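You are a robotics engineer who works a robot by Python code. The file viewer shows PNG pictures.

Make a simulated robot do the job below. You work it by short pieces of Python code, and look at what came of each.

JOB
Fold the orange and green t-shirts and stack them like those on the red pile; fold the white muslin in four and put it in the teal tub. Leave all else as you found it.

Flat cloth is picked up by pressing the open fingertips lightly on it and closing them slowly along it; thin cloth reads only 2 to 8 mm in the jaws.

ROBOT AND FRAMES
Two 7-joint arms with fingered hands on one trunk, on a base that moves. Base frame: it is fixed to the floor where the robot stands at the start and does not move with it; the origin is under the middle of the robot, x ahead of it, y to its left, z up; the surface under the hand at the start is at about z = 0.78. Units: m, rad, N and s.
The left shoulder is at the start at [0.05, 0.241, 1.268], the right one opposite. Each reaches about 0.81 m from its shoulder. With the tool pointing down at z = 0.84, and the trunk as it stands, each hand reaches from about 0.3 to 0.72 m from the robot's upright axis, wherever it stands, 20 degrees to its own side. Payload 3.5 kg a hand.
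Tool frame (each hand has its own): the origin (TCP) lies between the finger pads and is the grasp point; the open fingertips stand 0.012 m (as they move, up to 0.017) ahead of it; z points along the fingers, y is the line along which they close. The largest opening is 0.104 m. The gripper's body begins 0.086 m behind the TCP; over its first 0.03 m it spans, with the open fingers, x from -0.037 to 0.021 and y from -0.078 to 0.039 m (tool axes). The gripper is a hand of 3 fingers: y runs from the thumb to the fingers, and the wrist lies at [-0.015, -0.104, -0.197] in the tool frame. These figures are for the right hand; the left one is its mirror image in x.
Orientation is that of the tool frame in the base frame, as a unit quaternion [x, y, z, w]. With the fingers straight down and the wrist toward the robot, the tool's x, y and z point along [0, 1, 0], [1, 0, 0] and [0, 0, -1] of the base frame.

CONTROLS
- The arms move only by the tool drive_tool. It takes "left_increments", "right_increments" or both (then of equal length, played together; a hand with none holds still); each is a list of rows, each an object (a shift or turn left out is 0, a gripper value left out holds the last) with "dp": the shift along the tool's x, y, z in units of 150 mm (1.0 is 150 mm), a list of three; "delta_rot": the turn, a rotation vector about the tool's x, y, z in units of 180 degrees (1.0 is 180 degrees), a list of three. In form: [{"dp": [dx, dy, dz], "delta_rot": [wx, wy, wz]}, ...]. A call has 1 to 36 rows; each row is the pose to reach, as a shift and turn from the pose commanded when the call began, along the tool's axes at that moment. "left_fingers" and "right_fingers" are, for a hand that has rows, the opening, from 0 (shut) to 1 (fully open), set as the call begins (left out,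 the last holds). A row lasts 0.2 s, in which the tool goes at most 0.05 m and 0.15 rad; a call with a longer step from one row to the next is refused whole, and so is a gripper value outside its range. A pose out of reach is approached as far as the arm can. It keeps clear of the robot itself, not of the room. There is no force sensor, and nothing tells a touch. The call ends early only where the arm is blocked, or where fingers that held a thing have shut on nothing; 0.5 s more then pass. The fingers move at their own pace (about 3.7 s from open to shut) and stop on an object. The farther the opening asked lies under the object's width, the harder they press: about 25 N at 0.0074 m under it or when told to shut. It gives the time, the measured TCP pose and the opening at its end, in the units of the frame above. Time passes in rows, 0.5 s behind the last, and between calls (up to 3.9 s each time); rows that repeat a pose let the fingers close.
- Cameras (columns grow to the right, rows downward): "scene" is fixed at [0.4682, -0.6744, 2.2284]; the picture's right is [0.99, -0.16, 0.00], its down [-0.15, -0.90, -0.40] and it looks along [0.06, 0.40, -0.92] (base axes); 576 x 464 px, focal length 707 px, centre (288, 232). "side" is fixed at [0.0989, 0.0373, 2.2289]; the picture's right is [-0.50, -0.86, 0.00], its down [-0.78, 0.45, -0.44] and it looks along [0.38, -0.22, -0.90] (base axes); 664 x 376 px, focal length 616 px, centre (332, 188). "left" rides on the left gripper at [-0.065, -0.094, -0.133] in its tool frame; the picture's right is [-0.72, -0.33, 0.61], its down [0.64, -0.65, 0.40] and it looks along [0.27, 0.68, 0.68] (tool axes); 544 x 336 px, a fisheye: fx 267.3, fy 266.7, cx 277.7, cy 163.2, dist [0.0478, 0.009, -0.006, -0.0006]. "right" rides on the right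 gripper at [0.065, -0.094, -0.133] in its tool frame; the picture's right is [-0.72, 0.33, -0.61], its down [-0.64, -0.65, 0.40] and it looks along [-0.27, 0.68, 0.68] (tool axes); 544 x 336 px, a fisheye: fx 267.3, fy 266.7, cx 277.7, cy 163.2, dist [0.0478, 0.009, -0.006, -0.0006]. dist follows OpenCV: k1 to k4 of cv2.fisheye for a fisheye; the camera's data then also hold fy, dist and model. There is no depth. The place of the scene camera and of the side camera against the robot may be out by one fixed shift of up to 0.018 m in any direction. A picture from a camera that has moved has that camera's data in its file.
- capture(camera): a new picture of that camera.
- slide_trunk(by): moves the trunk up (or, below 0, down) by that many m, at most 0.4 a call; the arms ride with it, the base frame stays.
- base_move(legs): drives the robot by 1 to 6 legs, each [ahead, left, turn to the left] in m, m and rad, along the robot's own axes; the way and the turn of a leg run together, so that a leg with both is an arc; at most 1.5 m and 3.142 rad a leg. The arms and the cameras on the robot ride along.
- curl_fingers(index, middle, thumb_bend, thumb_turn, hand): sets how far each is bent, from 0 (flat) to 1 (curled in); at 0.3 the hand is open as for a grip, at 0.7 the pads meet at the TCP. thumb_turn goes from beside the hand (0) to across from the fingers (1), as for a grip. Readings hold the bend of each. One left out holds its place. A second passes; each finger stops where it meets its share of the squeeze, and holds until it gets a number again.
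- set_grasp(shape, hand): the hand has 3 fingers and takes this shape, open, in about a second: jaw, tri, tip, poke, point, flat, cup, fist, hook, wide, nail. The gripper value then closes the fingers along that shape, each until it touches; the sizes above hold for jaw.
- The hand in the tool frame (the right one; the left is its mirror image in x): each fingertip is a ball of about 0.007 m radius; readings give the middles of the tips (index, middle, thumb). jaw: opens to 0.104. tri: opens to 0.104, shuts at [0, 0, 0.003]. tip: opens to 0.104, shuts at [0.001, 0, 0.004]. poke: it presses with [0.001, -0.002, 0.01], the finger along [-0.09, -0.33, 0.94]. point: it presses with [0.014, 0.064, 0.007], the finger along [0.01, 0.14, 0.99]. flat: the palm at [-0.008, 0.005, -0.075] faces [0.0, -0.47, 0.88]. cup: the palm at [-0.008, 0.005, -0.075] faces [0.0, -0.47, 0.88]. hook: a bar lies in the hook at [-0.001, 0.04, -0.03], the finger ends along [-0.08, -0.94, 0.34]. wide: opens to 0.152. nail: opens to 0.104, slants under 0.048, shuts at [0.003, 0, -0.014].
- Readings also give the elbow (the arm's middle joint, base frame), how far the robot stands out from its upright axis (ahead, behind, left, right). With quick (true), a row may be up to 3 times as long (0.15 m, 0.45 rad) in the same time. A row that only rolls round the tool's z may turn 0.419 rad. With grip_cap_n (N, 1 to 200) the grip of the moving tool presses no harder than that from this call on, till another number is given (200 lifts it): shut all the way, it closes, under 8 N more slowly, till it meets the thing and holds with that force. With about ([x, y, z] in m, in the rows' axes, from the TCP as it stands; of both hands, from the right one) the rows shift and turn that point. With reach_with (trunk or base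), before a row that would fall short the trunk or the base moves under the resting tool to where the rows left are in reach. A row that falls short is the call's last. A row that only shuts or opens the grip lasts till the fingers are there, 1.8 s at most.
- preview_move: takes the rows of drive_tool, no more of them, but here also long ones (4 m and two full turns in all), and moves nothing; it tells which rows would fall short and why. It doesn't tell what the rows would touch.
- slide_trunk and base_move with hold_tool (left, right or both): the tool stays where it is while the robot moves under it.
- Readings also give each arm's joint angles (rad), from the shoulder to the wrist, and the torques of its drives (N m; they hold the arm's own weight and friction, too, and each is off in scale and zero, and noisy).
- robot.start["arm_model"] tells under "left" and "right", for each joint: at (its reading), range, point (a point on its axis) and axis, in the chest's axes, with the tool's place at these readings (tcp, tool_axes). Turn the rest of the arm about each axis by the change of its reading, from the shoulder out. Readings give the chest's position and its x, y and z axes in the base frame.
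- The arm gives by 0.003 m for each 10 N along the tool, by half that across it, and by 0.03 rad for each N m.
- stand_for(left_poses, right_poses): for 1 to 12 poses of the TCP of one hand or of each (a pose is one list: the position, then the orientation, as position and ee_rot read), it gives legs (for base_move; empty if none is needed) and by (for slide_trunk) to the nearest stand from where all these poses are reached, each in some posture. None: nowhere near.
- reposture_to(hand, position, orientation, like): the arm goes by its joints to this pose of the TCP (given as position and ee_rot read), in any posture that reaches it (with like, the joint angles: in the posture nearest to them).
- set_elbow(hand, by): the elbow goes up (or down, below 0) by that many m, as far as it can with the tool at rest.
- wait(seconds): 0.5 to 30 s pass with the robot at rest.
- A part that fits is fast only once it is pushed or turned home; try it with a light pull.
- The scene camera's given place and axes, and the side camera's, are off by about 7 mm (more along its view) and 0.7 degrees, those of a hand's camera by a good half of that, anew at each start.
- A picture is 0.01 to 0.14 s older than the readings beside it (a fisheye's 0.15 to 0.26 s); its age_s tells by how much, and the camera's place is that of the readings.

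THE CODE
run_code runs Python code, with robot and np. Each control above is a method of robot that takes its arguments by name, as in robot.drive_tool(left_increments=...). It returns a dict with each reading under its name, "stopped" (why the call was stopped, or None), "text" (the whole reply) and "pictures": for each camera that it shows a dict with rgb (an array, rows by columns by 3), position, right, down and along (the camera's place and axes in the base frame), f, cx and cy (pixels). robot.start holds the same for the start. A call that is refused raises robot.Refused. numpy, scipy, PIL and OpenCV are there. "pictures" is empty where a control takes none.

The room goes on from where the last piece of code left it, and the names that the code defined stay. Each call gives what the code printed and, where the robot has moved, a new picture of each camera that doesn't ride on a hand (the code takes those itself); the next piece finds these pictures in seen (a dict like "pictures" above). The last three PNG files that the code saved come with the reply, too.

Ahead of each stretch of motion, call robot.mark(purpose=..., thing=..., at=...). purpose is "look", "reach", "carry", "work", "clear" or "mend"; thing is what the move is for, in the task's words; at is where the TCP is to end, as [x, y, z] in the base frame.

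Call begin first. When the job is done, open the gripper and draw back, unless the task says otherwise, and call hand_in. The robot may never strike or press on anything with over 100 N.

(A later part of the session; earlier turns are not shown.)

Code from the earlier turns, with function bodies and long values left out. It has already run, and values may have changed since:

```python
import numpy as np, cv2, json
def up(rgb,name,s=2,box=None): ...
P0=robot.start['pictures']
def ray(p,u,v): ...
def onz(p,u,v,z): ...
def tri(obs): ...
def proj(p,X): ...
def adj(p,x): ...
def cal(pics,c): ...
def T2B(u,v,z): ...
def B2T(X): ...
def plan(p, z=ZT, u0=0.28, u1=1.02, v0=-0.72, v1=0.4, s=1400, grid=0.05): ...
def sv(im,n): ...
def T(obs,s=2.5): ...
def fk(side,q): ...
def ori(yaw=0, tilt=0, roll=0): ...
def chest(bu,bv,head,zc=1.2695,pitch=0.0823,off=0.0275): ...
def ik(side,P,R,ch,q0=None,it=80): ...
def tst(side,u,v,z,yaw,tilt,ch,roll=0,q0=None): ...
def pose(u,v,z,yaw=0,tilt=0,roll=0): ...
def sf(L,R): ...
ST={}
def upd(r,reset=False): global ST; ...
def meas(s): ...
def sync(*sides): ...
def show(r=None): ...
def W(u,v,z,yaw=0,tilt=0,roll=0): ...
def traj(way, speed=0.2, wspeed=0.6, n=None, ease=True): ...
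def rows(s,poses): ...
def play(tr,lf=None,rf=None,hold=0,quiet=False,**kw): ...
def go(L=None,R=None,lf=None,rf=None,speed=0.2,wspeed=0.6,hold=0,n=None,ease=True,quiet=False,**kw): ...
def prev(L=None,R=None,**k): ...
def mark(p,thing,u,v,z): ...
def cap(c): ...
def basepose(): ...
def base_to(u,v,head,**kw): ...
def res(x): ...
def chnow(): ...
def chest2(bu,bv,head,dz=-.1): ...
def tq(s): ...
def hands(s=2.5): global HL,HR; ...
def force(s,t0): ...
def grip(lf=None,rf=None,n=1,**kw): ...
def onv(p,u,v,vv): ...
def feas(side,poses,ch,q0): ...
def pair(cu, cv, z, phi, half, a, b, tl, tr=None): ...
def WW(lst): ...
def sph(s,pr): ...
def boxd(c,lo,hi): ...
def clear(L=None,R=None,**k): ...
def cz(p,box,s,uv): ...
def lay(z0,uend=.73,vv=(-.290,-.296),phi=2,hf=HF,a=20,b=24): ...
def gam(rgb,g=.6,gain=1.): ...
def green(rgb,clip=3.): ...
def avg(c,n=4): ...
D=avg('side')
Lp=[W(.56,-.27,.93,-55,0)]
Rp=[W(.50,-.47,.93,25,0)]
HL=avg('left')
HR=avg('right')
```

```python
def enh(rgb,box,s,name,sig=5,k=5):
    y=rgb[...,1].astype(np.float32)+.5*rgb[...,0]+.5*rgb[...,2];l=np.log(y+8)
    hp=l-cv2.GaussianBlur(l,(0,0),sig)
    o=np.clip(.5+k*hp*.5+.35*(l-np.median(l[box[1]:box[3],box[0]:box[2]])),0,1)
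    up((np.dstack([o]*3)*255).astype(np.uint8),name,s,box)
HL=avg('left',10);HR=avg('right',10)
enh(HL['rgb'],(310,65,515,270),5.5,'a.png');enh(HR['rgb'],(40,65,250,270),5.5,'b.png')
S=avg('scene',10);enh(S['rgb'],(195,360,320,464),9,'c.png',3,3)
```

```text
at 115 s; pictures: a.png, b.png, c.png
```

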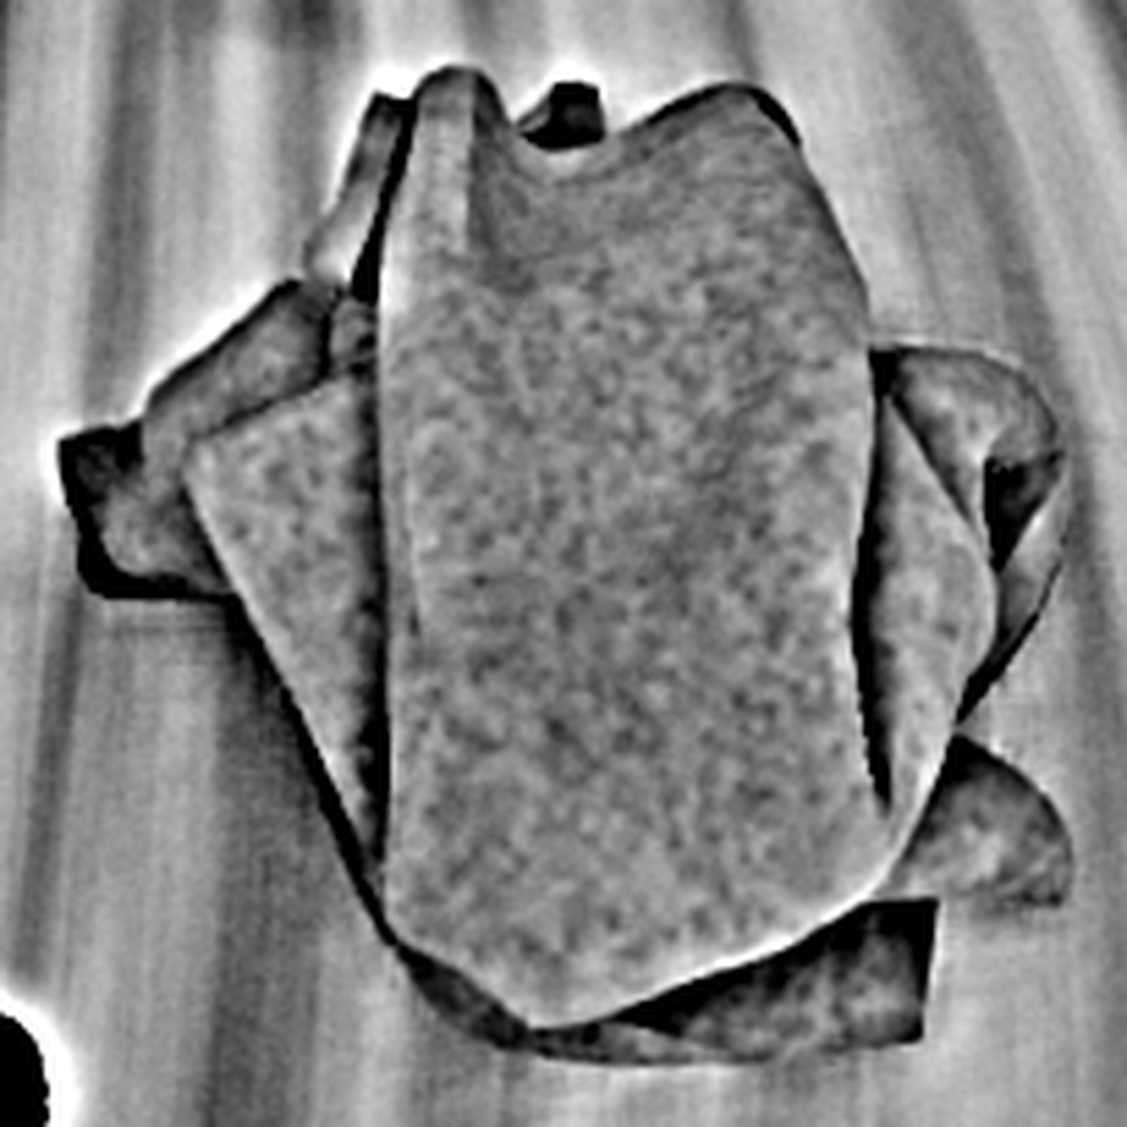

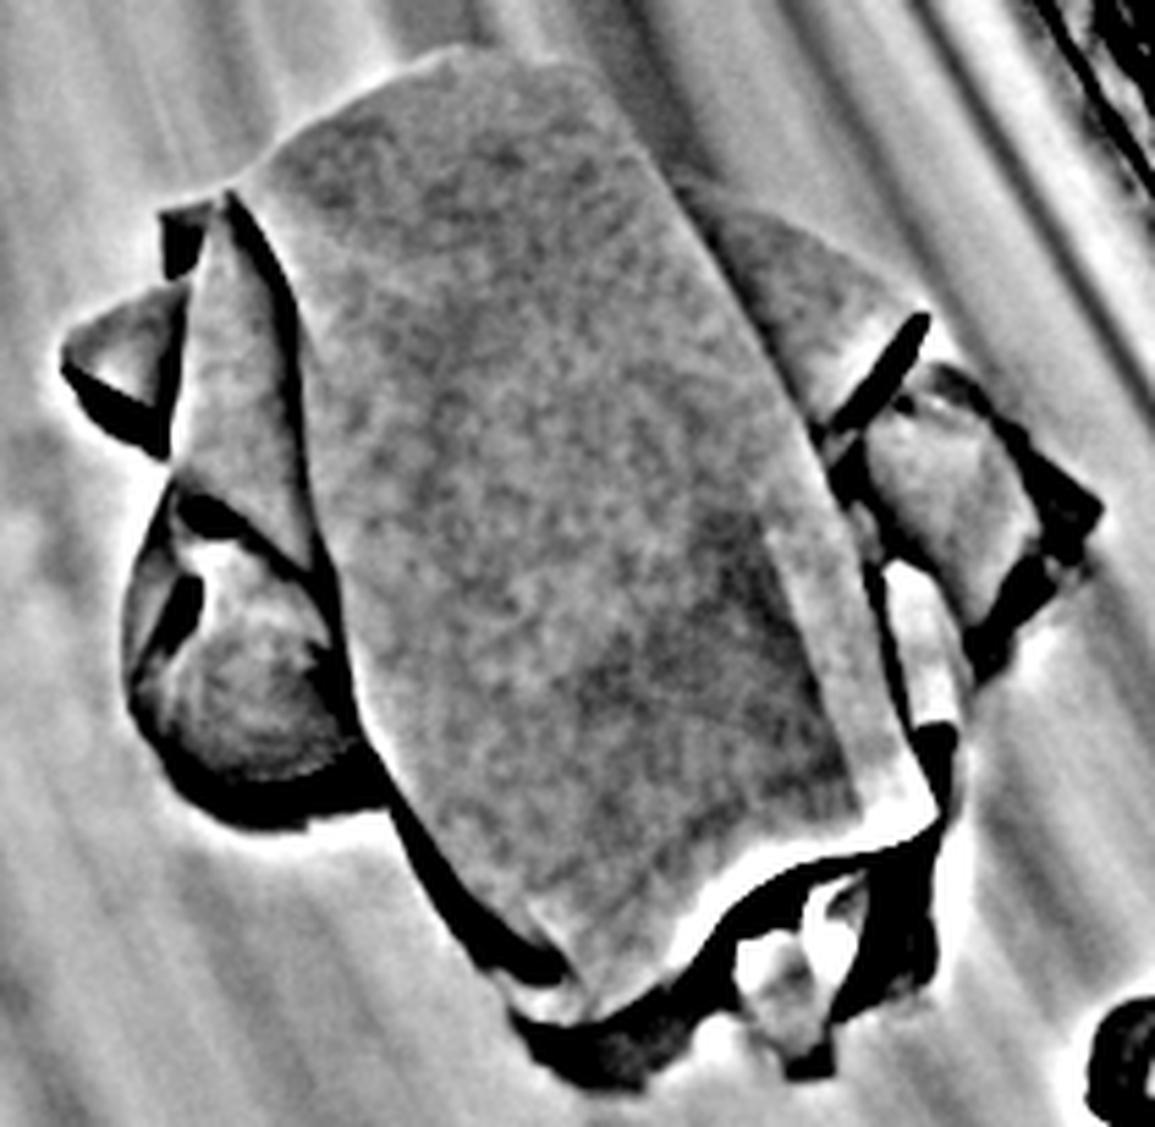

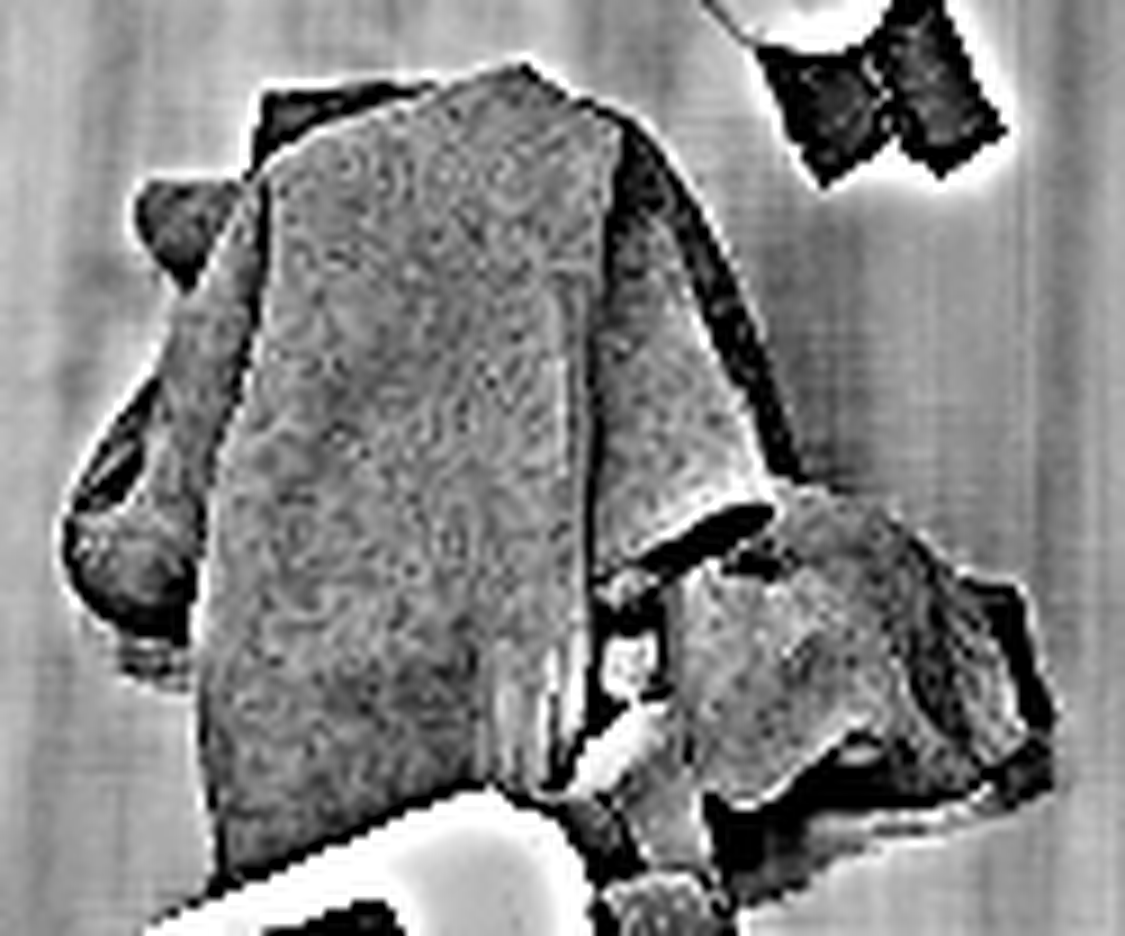

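```python
D=avg('side')
l=lambda uv:cz(HL,(220,0),4,uv);r_=lambda uv:cz(HR,(0,30),4,uv)
print('ridge end',T([l((685,310)),r_((815,750))]))
print('ridge end + side',T([l((685,310)),r_((815,750)),cz(D,(385,198),10,(850,358))]))
print('ridge start',T([l((703,425)),r_((722,530))]))
print('near hump',T([l((890,322)),r_((590,880))]))
print('valley',T([l((775,368)),r_((715,785))]))
print('tip right',T([l((778,322)),r_((740,910))]))
print('flap',T([l((495,585)),r_((832,372))]))
print('cuff far',T([l((405,582)),r_((960,510))]))
print('top left',T([l((750,1005)),r_((500,177))]))
sv(np.hstack([plan(c,z=.83,v0=-.5,v1=-.32,u0=.42,u1=.6,s=3000,grid=.02) for c in(HL,HR,D)]),'c.png')
```

```text
ridge end (array([ 0.5047, -0.4477,  0.836 ]), array([0.0004, 0.0004]))
ridge end + side (array([ 0.5056, -0.4478,  0.8359]), array([0.0007, 0.0012, 0.0017]))
ridge start (array([ 0.5006, -0.3935,  0.8534]), array([0.0009, 0.0009]))
near hump (array([ 0.4495, -0.448 ,  0.8081]), array([0.001, 0.001]))
valley (array([ 0.4875, -0.4422,  0.8089]), array([0.0011, 0.0011]))
tip right (array([ 0.4847, -0.4742,  0.7911]), array([0.0008, 0.0008]))
flap (array([ 0.5569, -0.3622,  0.8496]), array([0.0006, 0.0006]))
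cuff far (array([ 0.6161, -0.4019,  0.7991]), array([0.0002, 0.0002]))
top left (array([ 0.5037, -0.2623,  0.821 ]), array([0.0017, 0.0017]))
at 115 s; pictures: c.png
```

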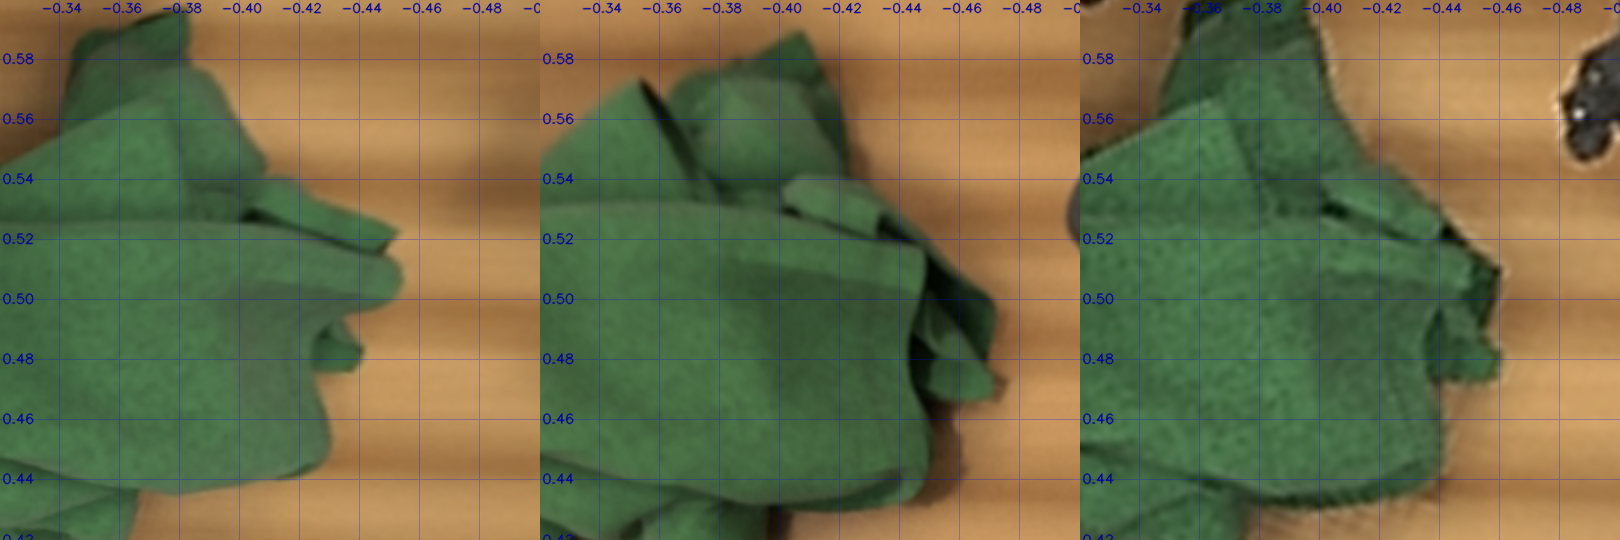

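```python
mark('reach','green t-shirt',.506,-.43,.831)
Lp=[W(.54,-.15,.97,-60,10),W(.52,-.02,1.0,-65,25),W(.515,.02,1.01,-68,30)]
Rp=[W(.505,-.44,.885,8),W(.506,-.43,.855,0),W(.506,-.43,.831,0)]
prev(Lp,Rp)
go(Lp,Rp,rf=.24,speed=[.18,.16,.06])
HR=cap('right');up(gam(HR['rgb'],.8,1.3),'a.png',4,(100,100,400,336))
```

```text
9 rows: every row is in reach
left fingertips at the last pose, as now bent (base frame): [[0.51, -0.101, 1.022], [0.526, -0.099, 1.022], [0.505, -0.048, 0.992]]
right fingertips at the last pose, as now bent (base frame): [[0.451, -0.513, 0.827], [0.448, -0.53, 0.827], [0.39, -0.508, 0.828]]
t 118.2 stopped None
  left T [0.5141 0.0201 1.0101] d [-0.9  0.1  0.1] drot [-0.002 -0.004 -0.003] open 0.0457 elb [0.38 0.47 1.14] q [ 1.38  1.3  -1.37  2.48  0.97 -0.43  0.48]
  right T [ 0.5055 -0.43    0.8309] d [-0.5  0.  -0.1] drot [-0.003  0.003 -0.006] open 0.0238 elb [ 0.18 -0.55  1.16] q [ 1.79  1.23 -2.13  1.96  0.8  -0.61  0.96]
at 118 s; pictures: scene, side, a.png
```

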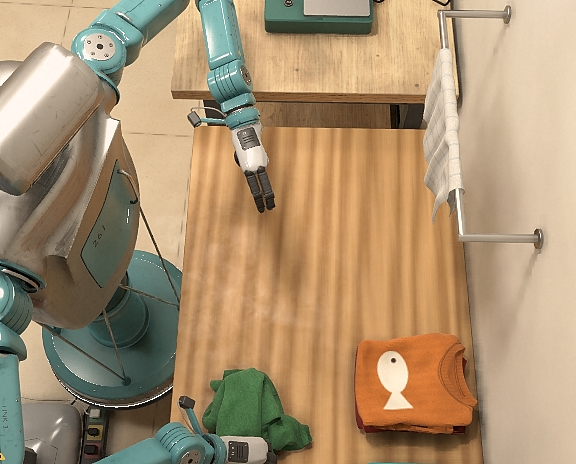

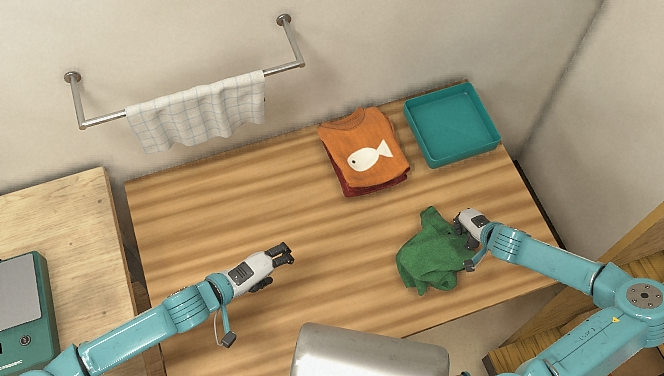

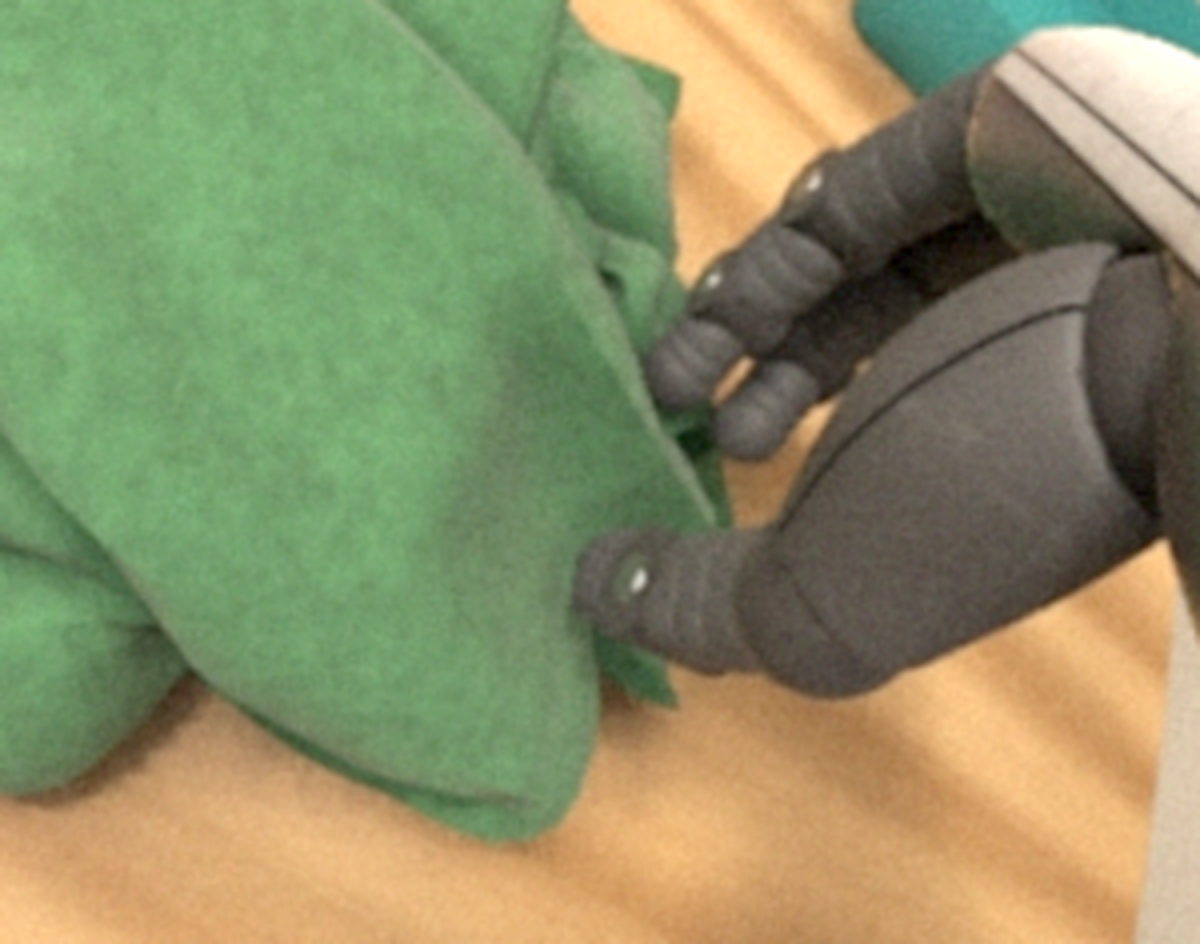

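```python
go(R=[W(.506,-.428,.823,0)],rf=.24,n=2,quiet=True)
grip(rf=0,grip_cap_n=12);print(ST['right_fingertips'])
mark('work','green t-shirt',.55,-.2,1.34)
go(R=[W(.506,-.425,.86,0),W(.51,-.39,.97,5,10)],speed=[.08,.14]);print(ST['right_fingertips'])
HL=cap('left');HR=cap('right');up(gam(HR['rgb'],.8,1.3),'b.png',2.5);up(gam(HL['rgb'],.8,1.3),'a.png',2.5)
```

```text
t 121.0 stopped None
  left T [0.5142 0.0201 1.01  ] d [-0.8  0.1  0. ] drot [-0.    -0.004 -0.003] open 0.0457 elb [0.38 0.47 1.14] q [ 1.38  1.3  -1.37  2.48  0.97 -0.43  0.48]
  right T [ 0.505  -0.4276  0.8232] d [-1.   0.4  0.2] drot [-0.003  0.003 -0.004] open 0.0 elb [ 0.18 -0.55  1.16] q [ 1.76  1.22 -2.12  1.96  0.76 -0.6   0.99]
[[0.0056, 0.005, 0.0049], [-0.0111, 0.0003, 0.0042], [0.0007, -0.007, 0.0038]]
t 123.3 stopped None
  left T [0.5142 0.02   1.0101] d [-0.8  0.   0.1] drot [-0.    -0.004 -0.003] open 0.0457 elb [0.38 0.47 1.14] q [ 1.38  1.3  -1.37  2.48  0.97 -0.43  0.48]
  right T [ 0.5086 -0.3899  0.9705] d [-1.4  0.1  0.5] drot [0.    0.004 0.001] open 0.0 elb [ 0.13 -0.56  1.18] q [ 2.06  1.38 -2.01  2.24  0.98 -0.78  0.82]
[[0.005, 0.0067, 0.0054], [-0.0101, 0.0013, 0.0048], [0.0001, -0.0064, 0.0042]]
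at 124 s; pictures: scene, side, b.png, a.png
```

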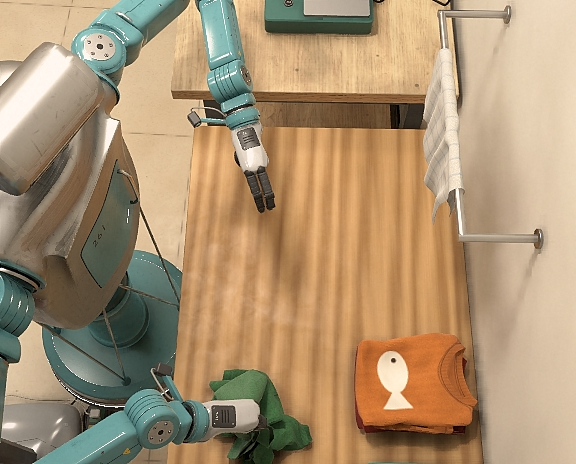

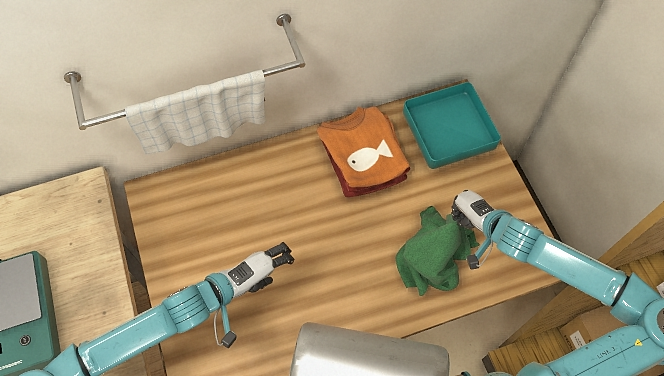

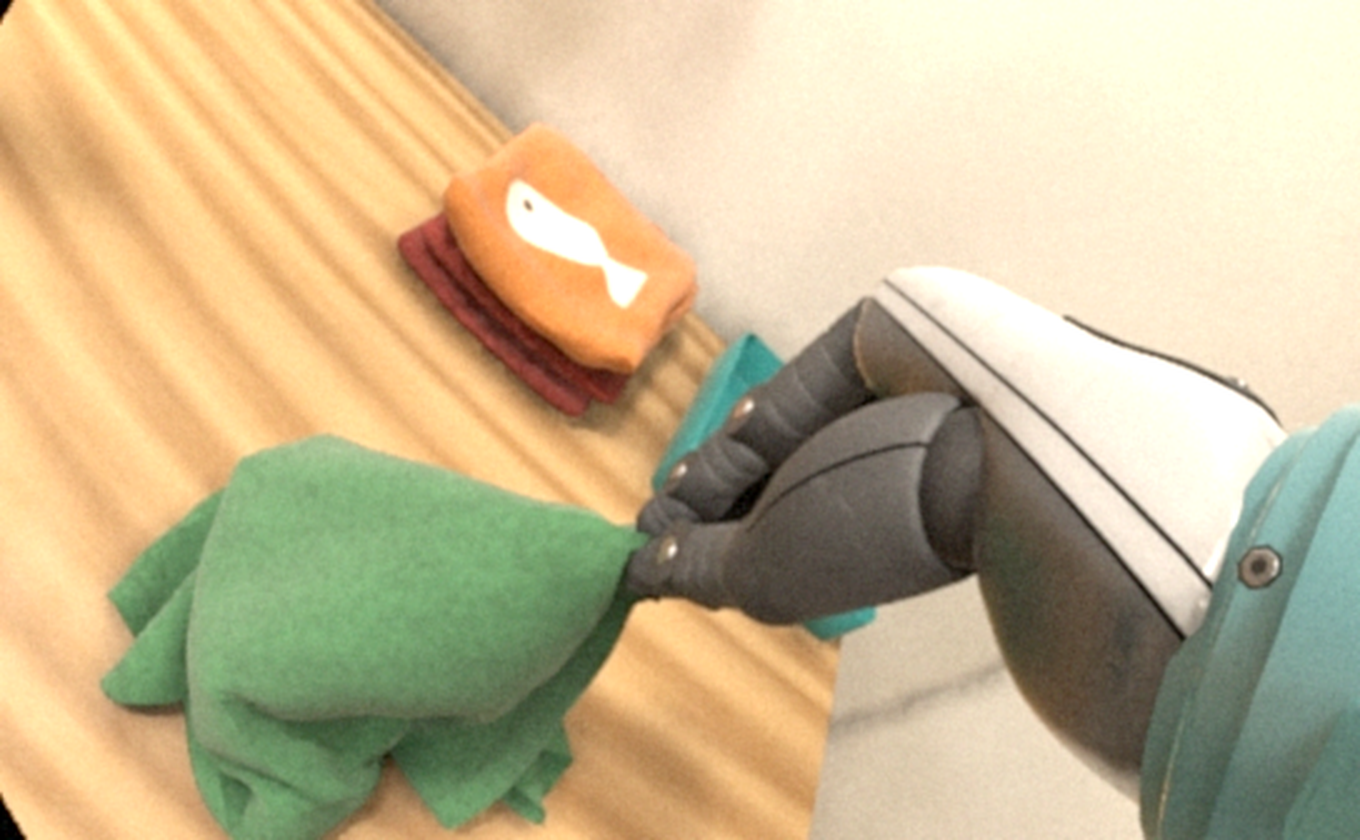

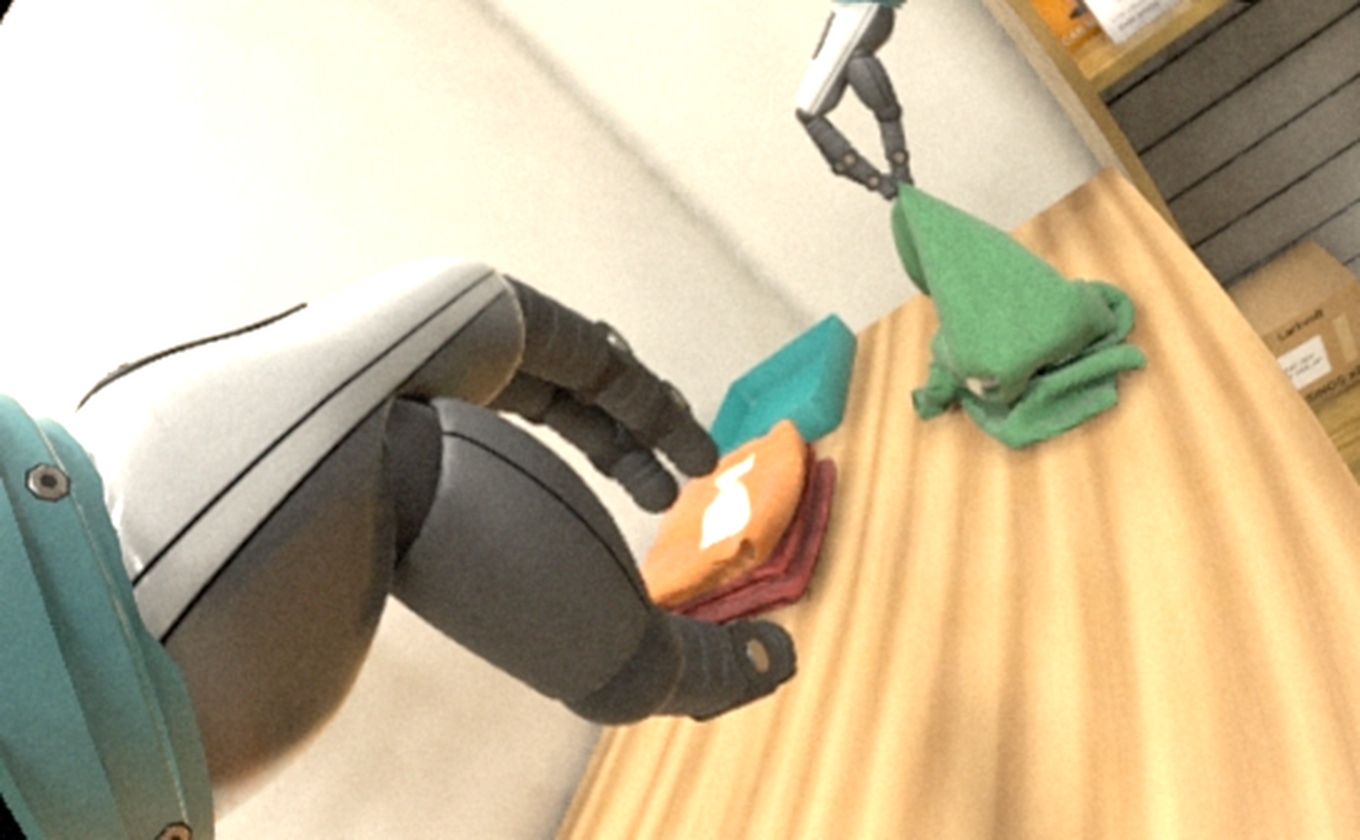

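```python
Rp=[W(.55,-.33,1.12,10,25),W(.57,-.25,1.27,15,42),W(.57,-.2,1.345,20,50)]
prev(R=Rp)
go(R=Rp,speed=.16);print(ST['right_fingertips'])
def four(g=.8,k=1.25):
    global HL,HR,S,D
    HL=cap('left');HR=cap('right');S=cap('scene');D=cap('side')
    up(gam(HL['rgb'],g,k),'a.png',2.5);up(gam(HR['rgb'],g,k),'b.png',2.5)
four()
```

```text
12 rows: every row is in reach
right fingertips at the last pose, as now bent (base frame): [[0.531, -0.293, 1.346], [0.53, -0.308, 1.343], [0.523, -0.299, 1.337]]
t 127.4 stopped None
  left T [0.5141 0.02   1.01  ] d [-0.9 -0.   0. ] drot [-0.    -0.004 -0.003] open 0.0457 elb [0.38 0.47 1.14] q [ 1.38  1.3  -1.37  2.48  0.97 -0.43  0.48]
  right T [ 0.5692 -0.2     1.3454] d [-0.8  0.   0.4] drot [ 0.001 -0.003  0.003] open 0.0 elb [ 0.22 -0.51  1.3 ] q [ 2.44  0.92 -1.56  2.09  1.04 -0.77  1.13]
[[0.005, 0.0067, 0.0054], [-0.0103, -0.0003, 0.0041], [0.0001, -0.0064, 0.0042]]
at 128 s; pictures: scene, side, a.png, b.png
```

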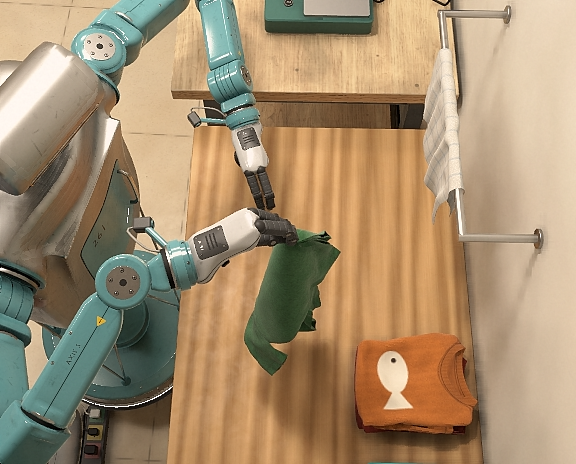

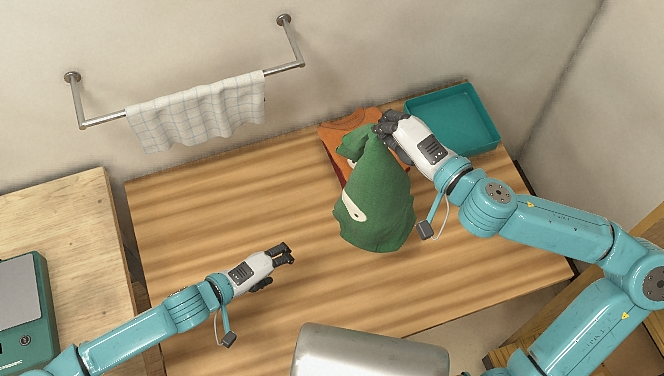

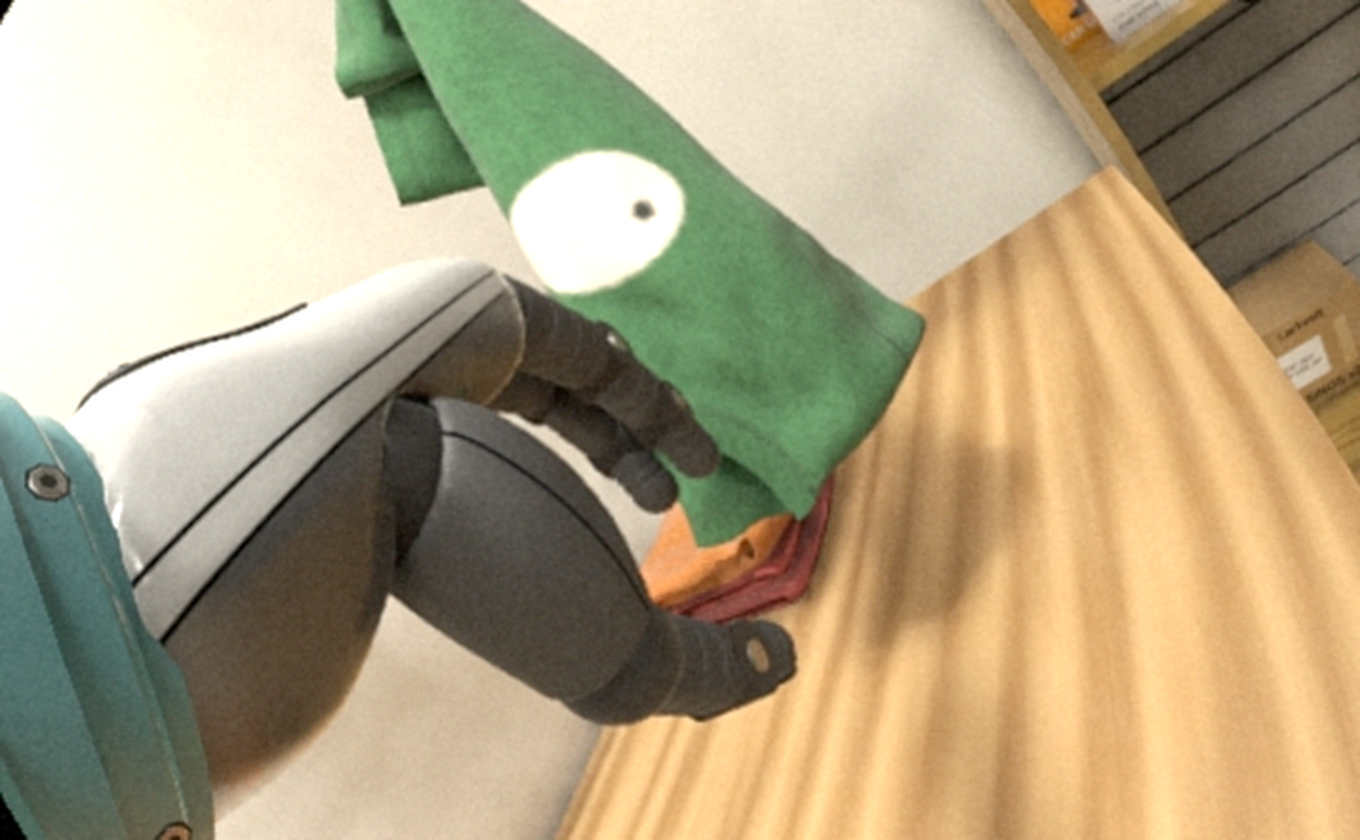

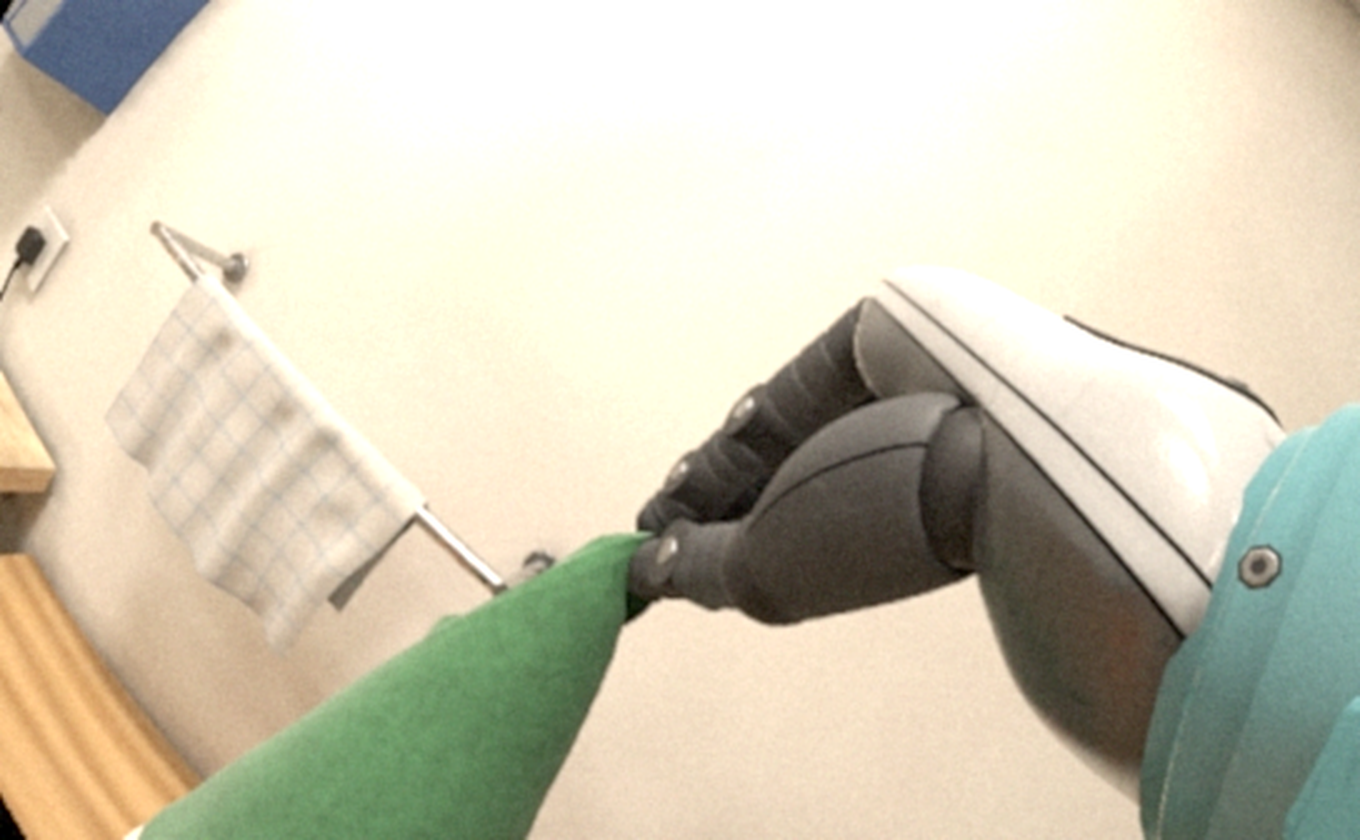

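```python
HL=avg('left',6);S=avg('scene',4);D=avg('side',4)
up(gam(HL['rgb'],.8,1.3),'a.png',5,(120,0,390,235))
up(gam(S['rgb'],.7,1.5),'b.png',7,(230,215,355,385))
up(gam(D['rgb'],.7,1.4),'c.png',8,(320,110,430,260))
```

```text
at 133 s; pictures: a.png, b.png, c.png
```

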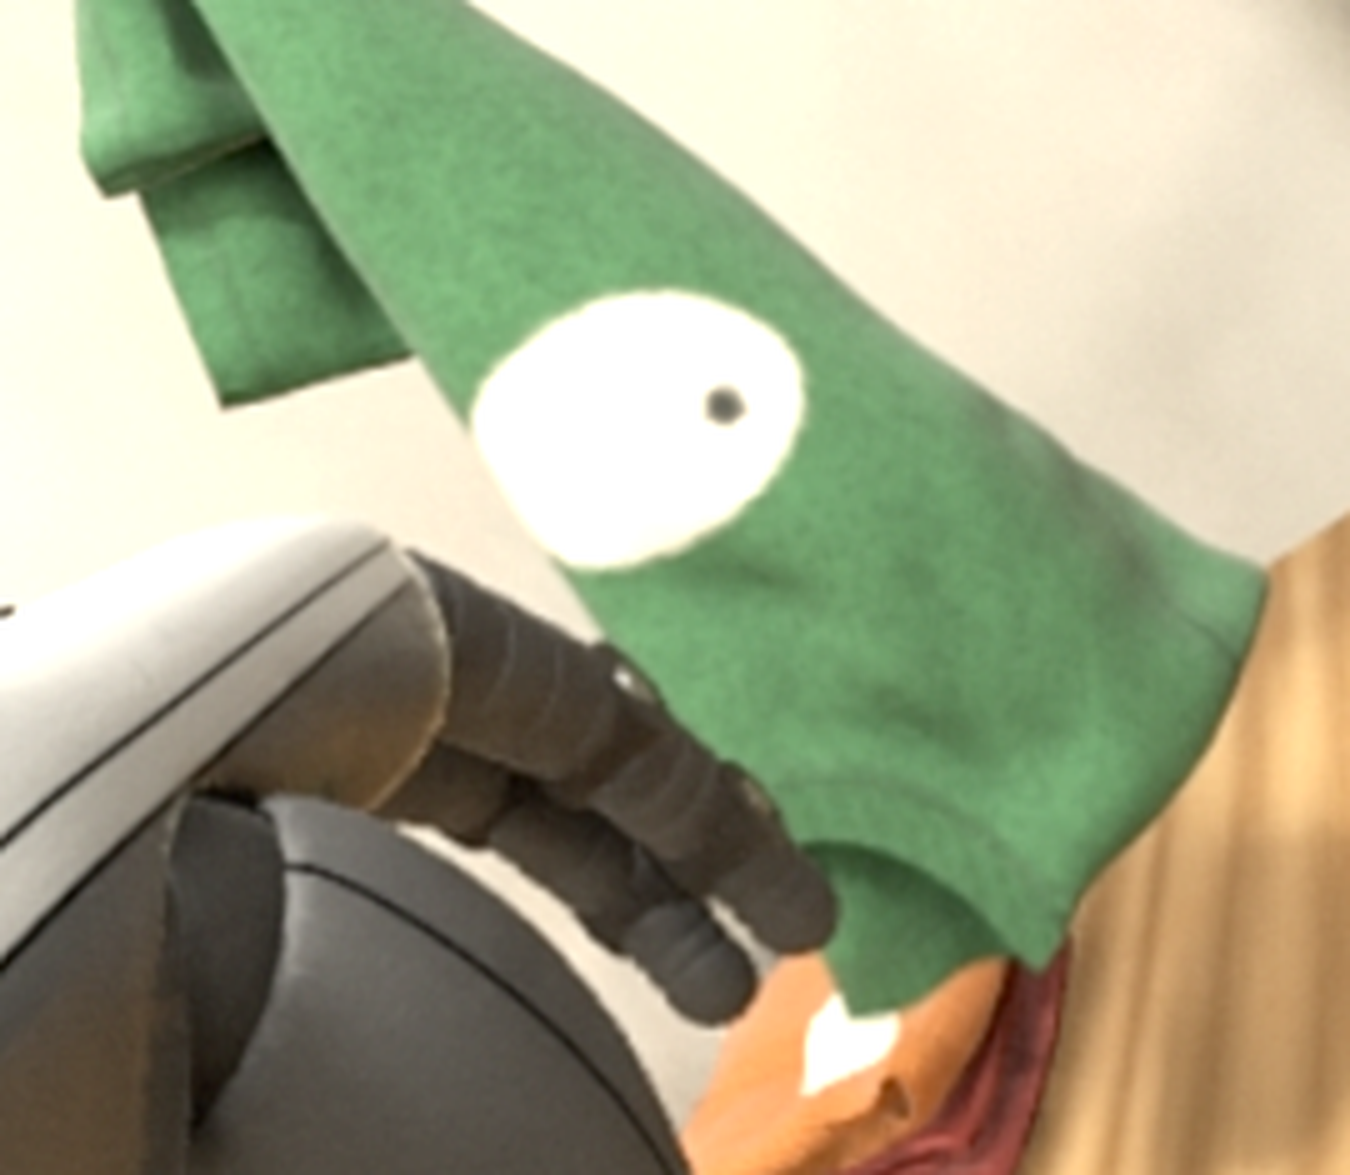

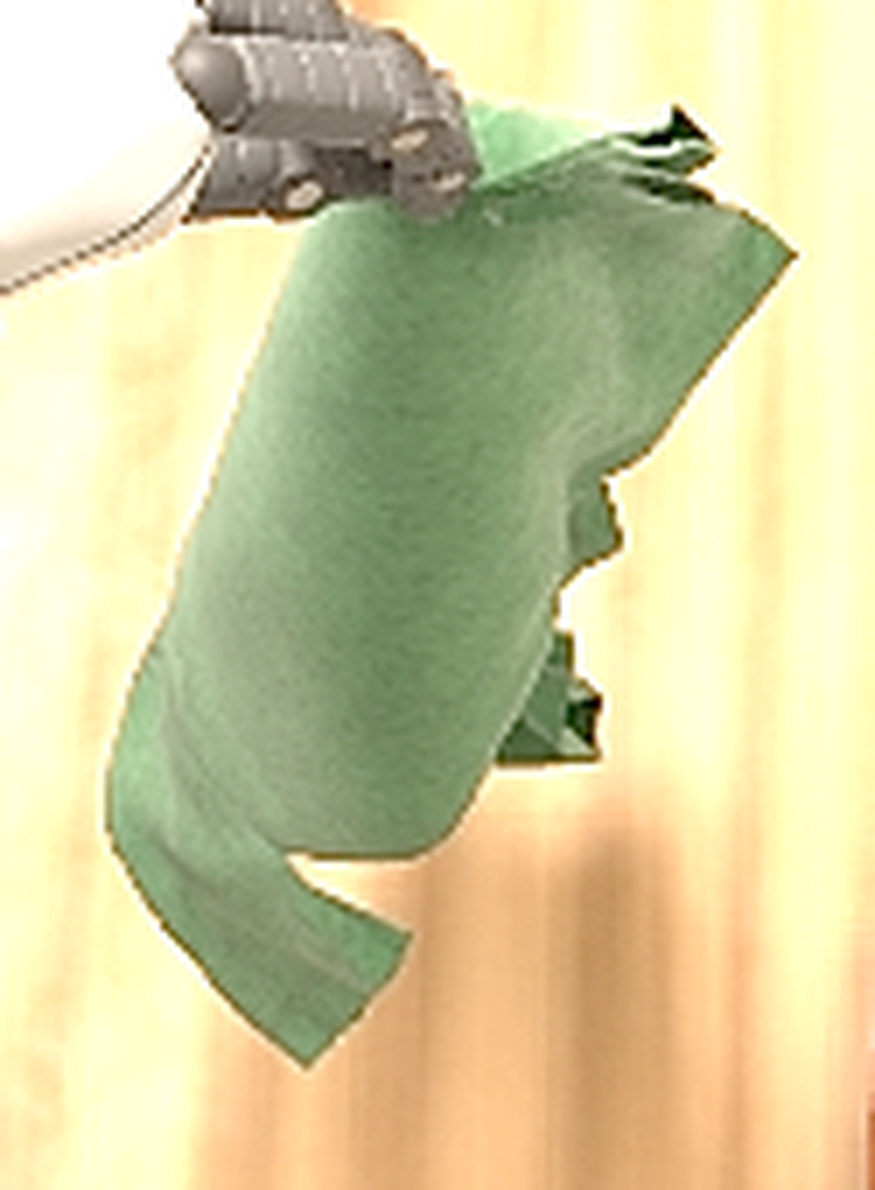

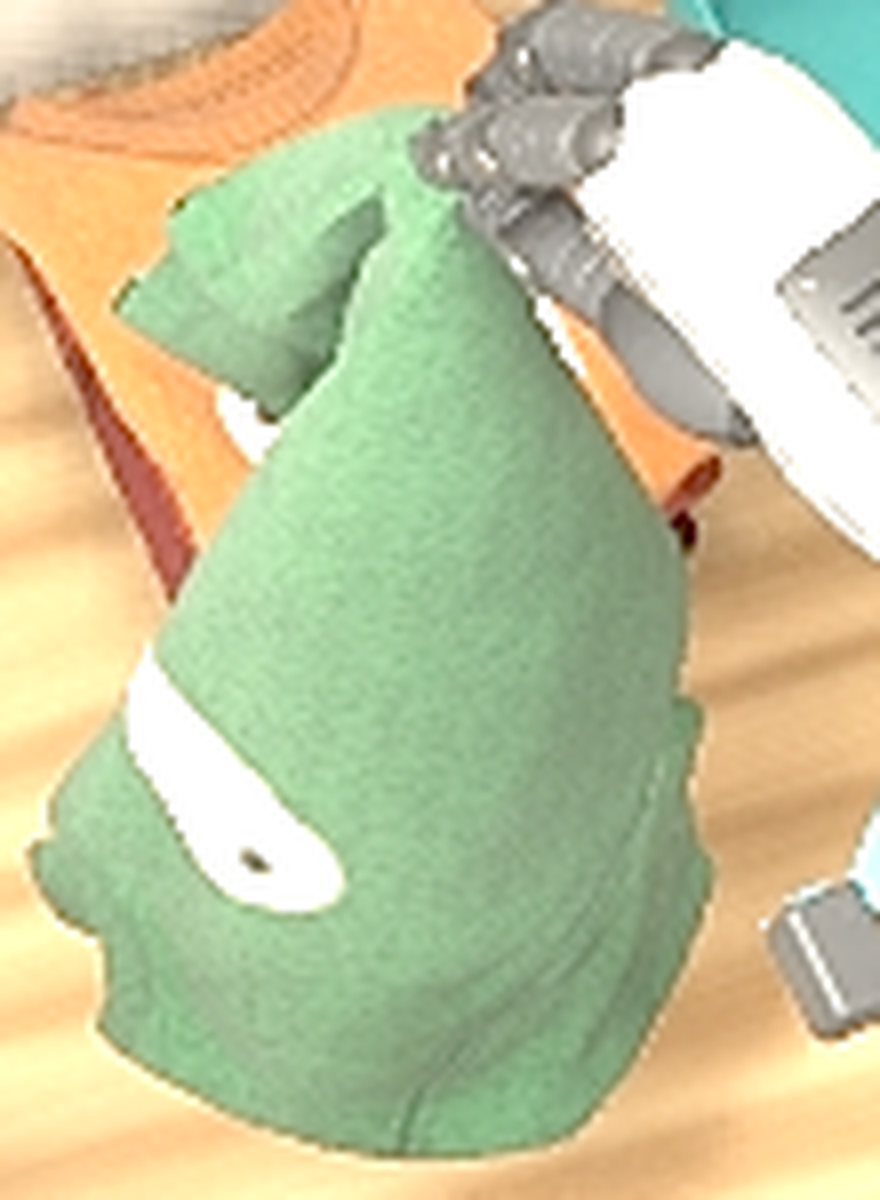

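```python
l=lambda uv:cz(HL,(120,0),5,uv);s_=lambda uv:cz(S,(230,215),7,uv);d_=lambda uv:cz(D,(320,110),8,uv)
print('eye',T([l((724,405)),d_((255,860))]))
print('seam R',T([l((1240,655)),d_((410,1152))]))
print('collar tip R',T([l((1040,970)),d_((100,1030))]))
print('collar tip L',T([l((855,1015)),d_((35,855))]))
print('hem corner low',T([l((222,405)),s_((795,255))]))
print('hem corner hi',T([l((105,195)),d_((118,308))]),T([l((105,195)),s_((678,108))]))
print('nose',T([l((800,365)),d_((345,875))]))
for z in(.9,.95,1.0):print(z,B2T(onz(S,230+310/7-.5,215+1068/7-.5,z)),B2T(onz(S,230+600/7-.5,215+755/7-.5,z)))
```

```text
eye (array([ 0.545 , -0.151 ,  1.0795]), array([0.0002, 0.0002]))
seam R (array([ 0.5027, -0.1854,  0.9414]), array([0.0009, 0.0009]))
collar tip R (array([ 0.5719, -0.1183,  0.9253]), array([0.0005, 0.0005]))
collar tip L (array([ 0.6229, -0.1157,  0.9408]), array([0.0014, 0.0014]))
hem corner low (array([ 0.6584, -0.1547,  1.1835]), array([0.0004, 0.0004]))
hem corner hi (array([ 0.6216, -0.1403,  1.2399]), array([0.0002, 0.0002])) (array([ 0.6281, -0.1468,  1.2444]), array([0.0008, 0.0008]))
nose (array([ 0.5346, -0.1724,  1.074 ]), array([0.0014, 0.0014]))
0.9 [ 0.5464 -0.2783  0.9   ] [ 0.624  -0.1896  0.9   ]
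0.95 [ 0.5477 -0.2897  0.95  ] [ 0.6224 -0.2043  0.95  ]
1.0 [ 0.5489 -0.3011  1.    ] [ 0.6207 -0.219   1.    ]
at 133 s; pictures: none, as the robot has not moved
```

```python
def Wzy(p,zt,yt):
    z=np.array(zt,float);z/=np.linalg.norm(z);y=np.array(yt,float);y-=z*(y@z);y/=np.linalg.norm(y)
    z=T2B(*z);y=T2B(*y);return (T2B(*p),np.stack([np.cross(y,z),y,z],1))
def dirv(a,dz=0): return np.array([np.cos(np.radians(a)),np.sin(np.radians(a)),dz])
Rp=[W(.575,-.19,1.335,60,45),W(.57,-.18,1.32,100,42)]
c=np.array([.54,-.085,1.16]);pre=c-.11*dirv(-58)
Lp=[Wzy((.50,.03,1.09),dirv(-62,-.5),dirv(-110,-.6)+[0,0,.6]),Wzy(pre,dirv(-58),dirv(-148))]
clear(Lp,Rp);prev(Lp,Rp)
q=ST['left_joint angles']
for p in Lp:
    q,e,pts=ik('left',p[0],p[1],chnow(),q);print(np.round(q,2),round(e,4),np.round(pts[3],2))
```

```text
18 {}
18 rows: every row is in reach
left fingertips at the last pose, as now bent (base frame): [[0.448, -0.093, 1.154], [0.448, -0.093, 1.171], [0.505, -0.069, 1.16]]
right fingertips at the last pose, as now bent (base frame): [[0.523, -0.271, 1.32], [0.538, -0.277, 1.317], [0.528, -0.282, 1.312]]
[ 1.07  1.35 -0.9   2.31  2.63 -0.62 -2.15] 0.0001 [0.36 0.48 1.13]
[ 0.64  1.17 -0.31  2.46  2.35 -0.57 -2.34] 0.0003 [0.35 0.47 1.07]
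at 133 s; pictures: scene, side
```

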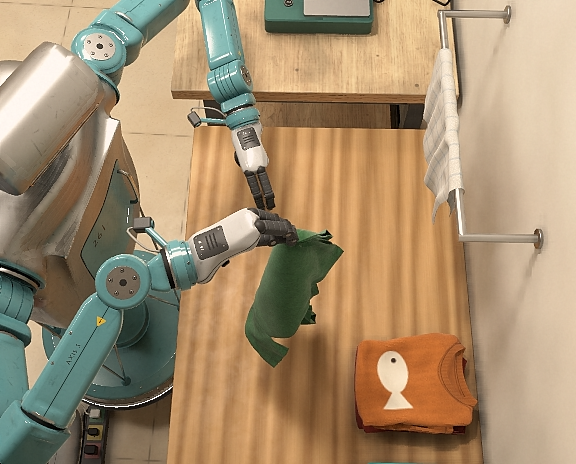

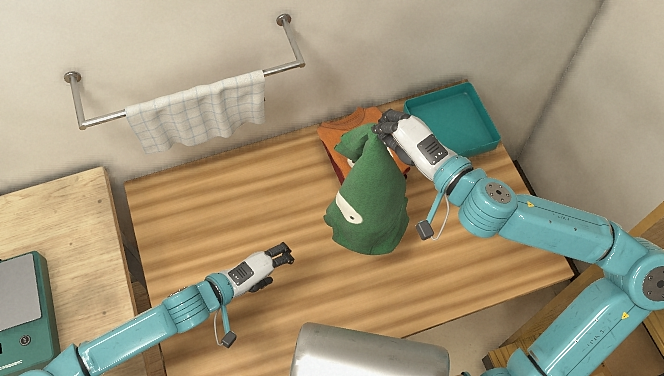

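```python
mark('reach','green t-shirt',*c)
go(Lp,Rp,lf=.5,speed=.15,wspeed=.55)
four()
up(gam(S['rgb'],.7,1.5),'c.png',6,(200,150,380,380))
```

```text
t 136.9 stopped None
  left T [0.4807 0.0085 1.1601] d [-1.   0.2  0.1] drot [ 0.006 -0.002  0.   ] open 0.0511 elb [0.35 0.48 1.12] q [ 0.86  1.33 -0.6   2.47  2.64 -0.45 -2.62]
  right T [ 0.569  -0.1802  1.3202] d [-1.  -0.2  0.2] drot [-0.003 -0.003  0.002] open 0.0 elb [ 0.38 -0.38  1.25] q [ 1.96  0.28 -0.93  0.64  2.56 -1.76 -1.  ]
at 138 s; pictures: scene, side, a.png, b.png, c.png
```

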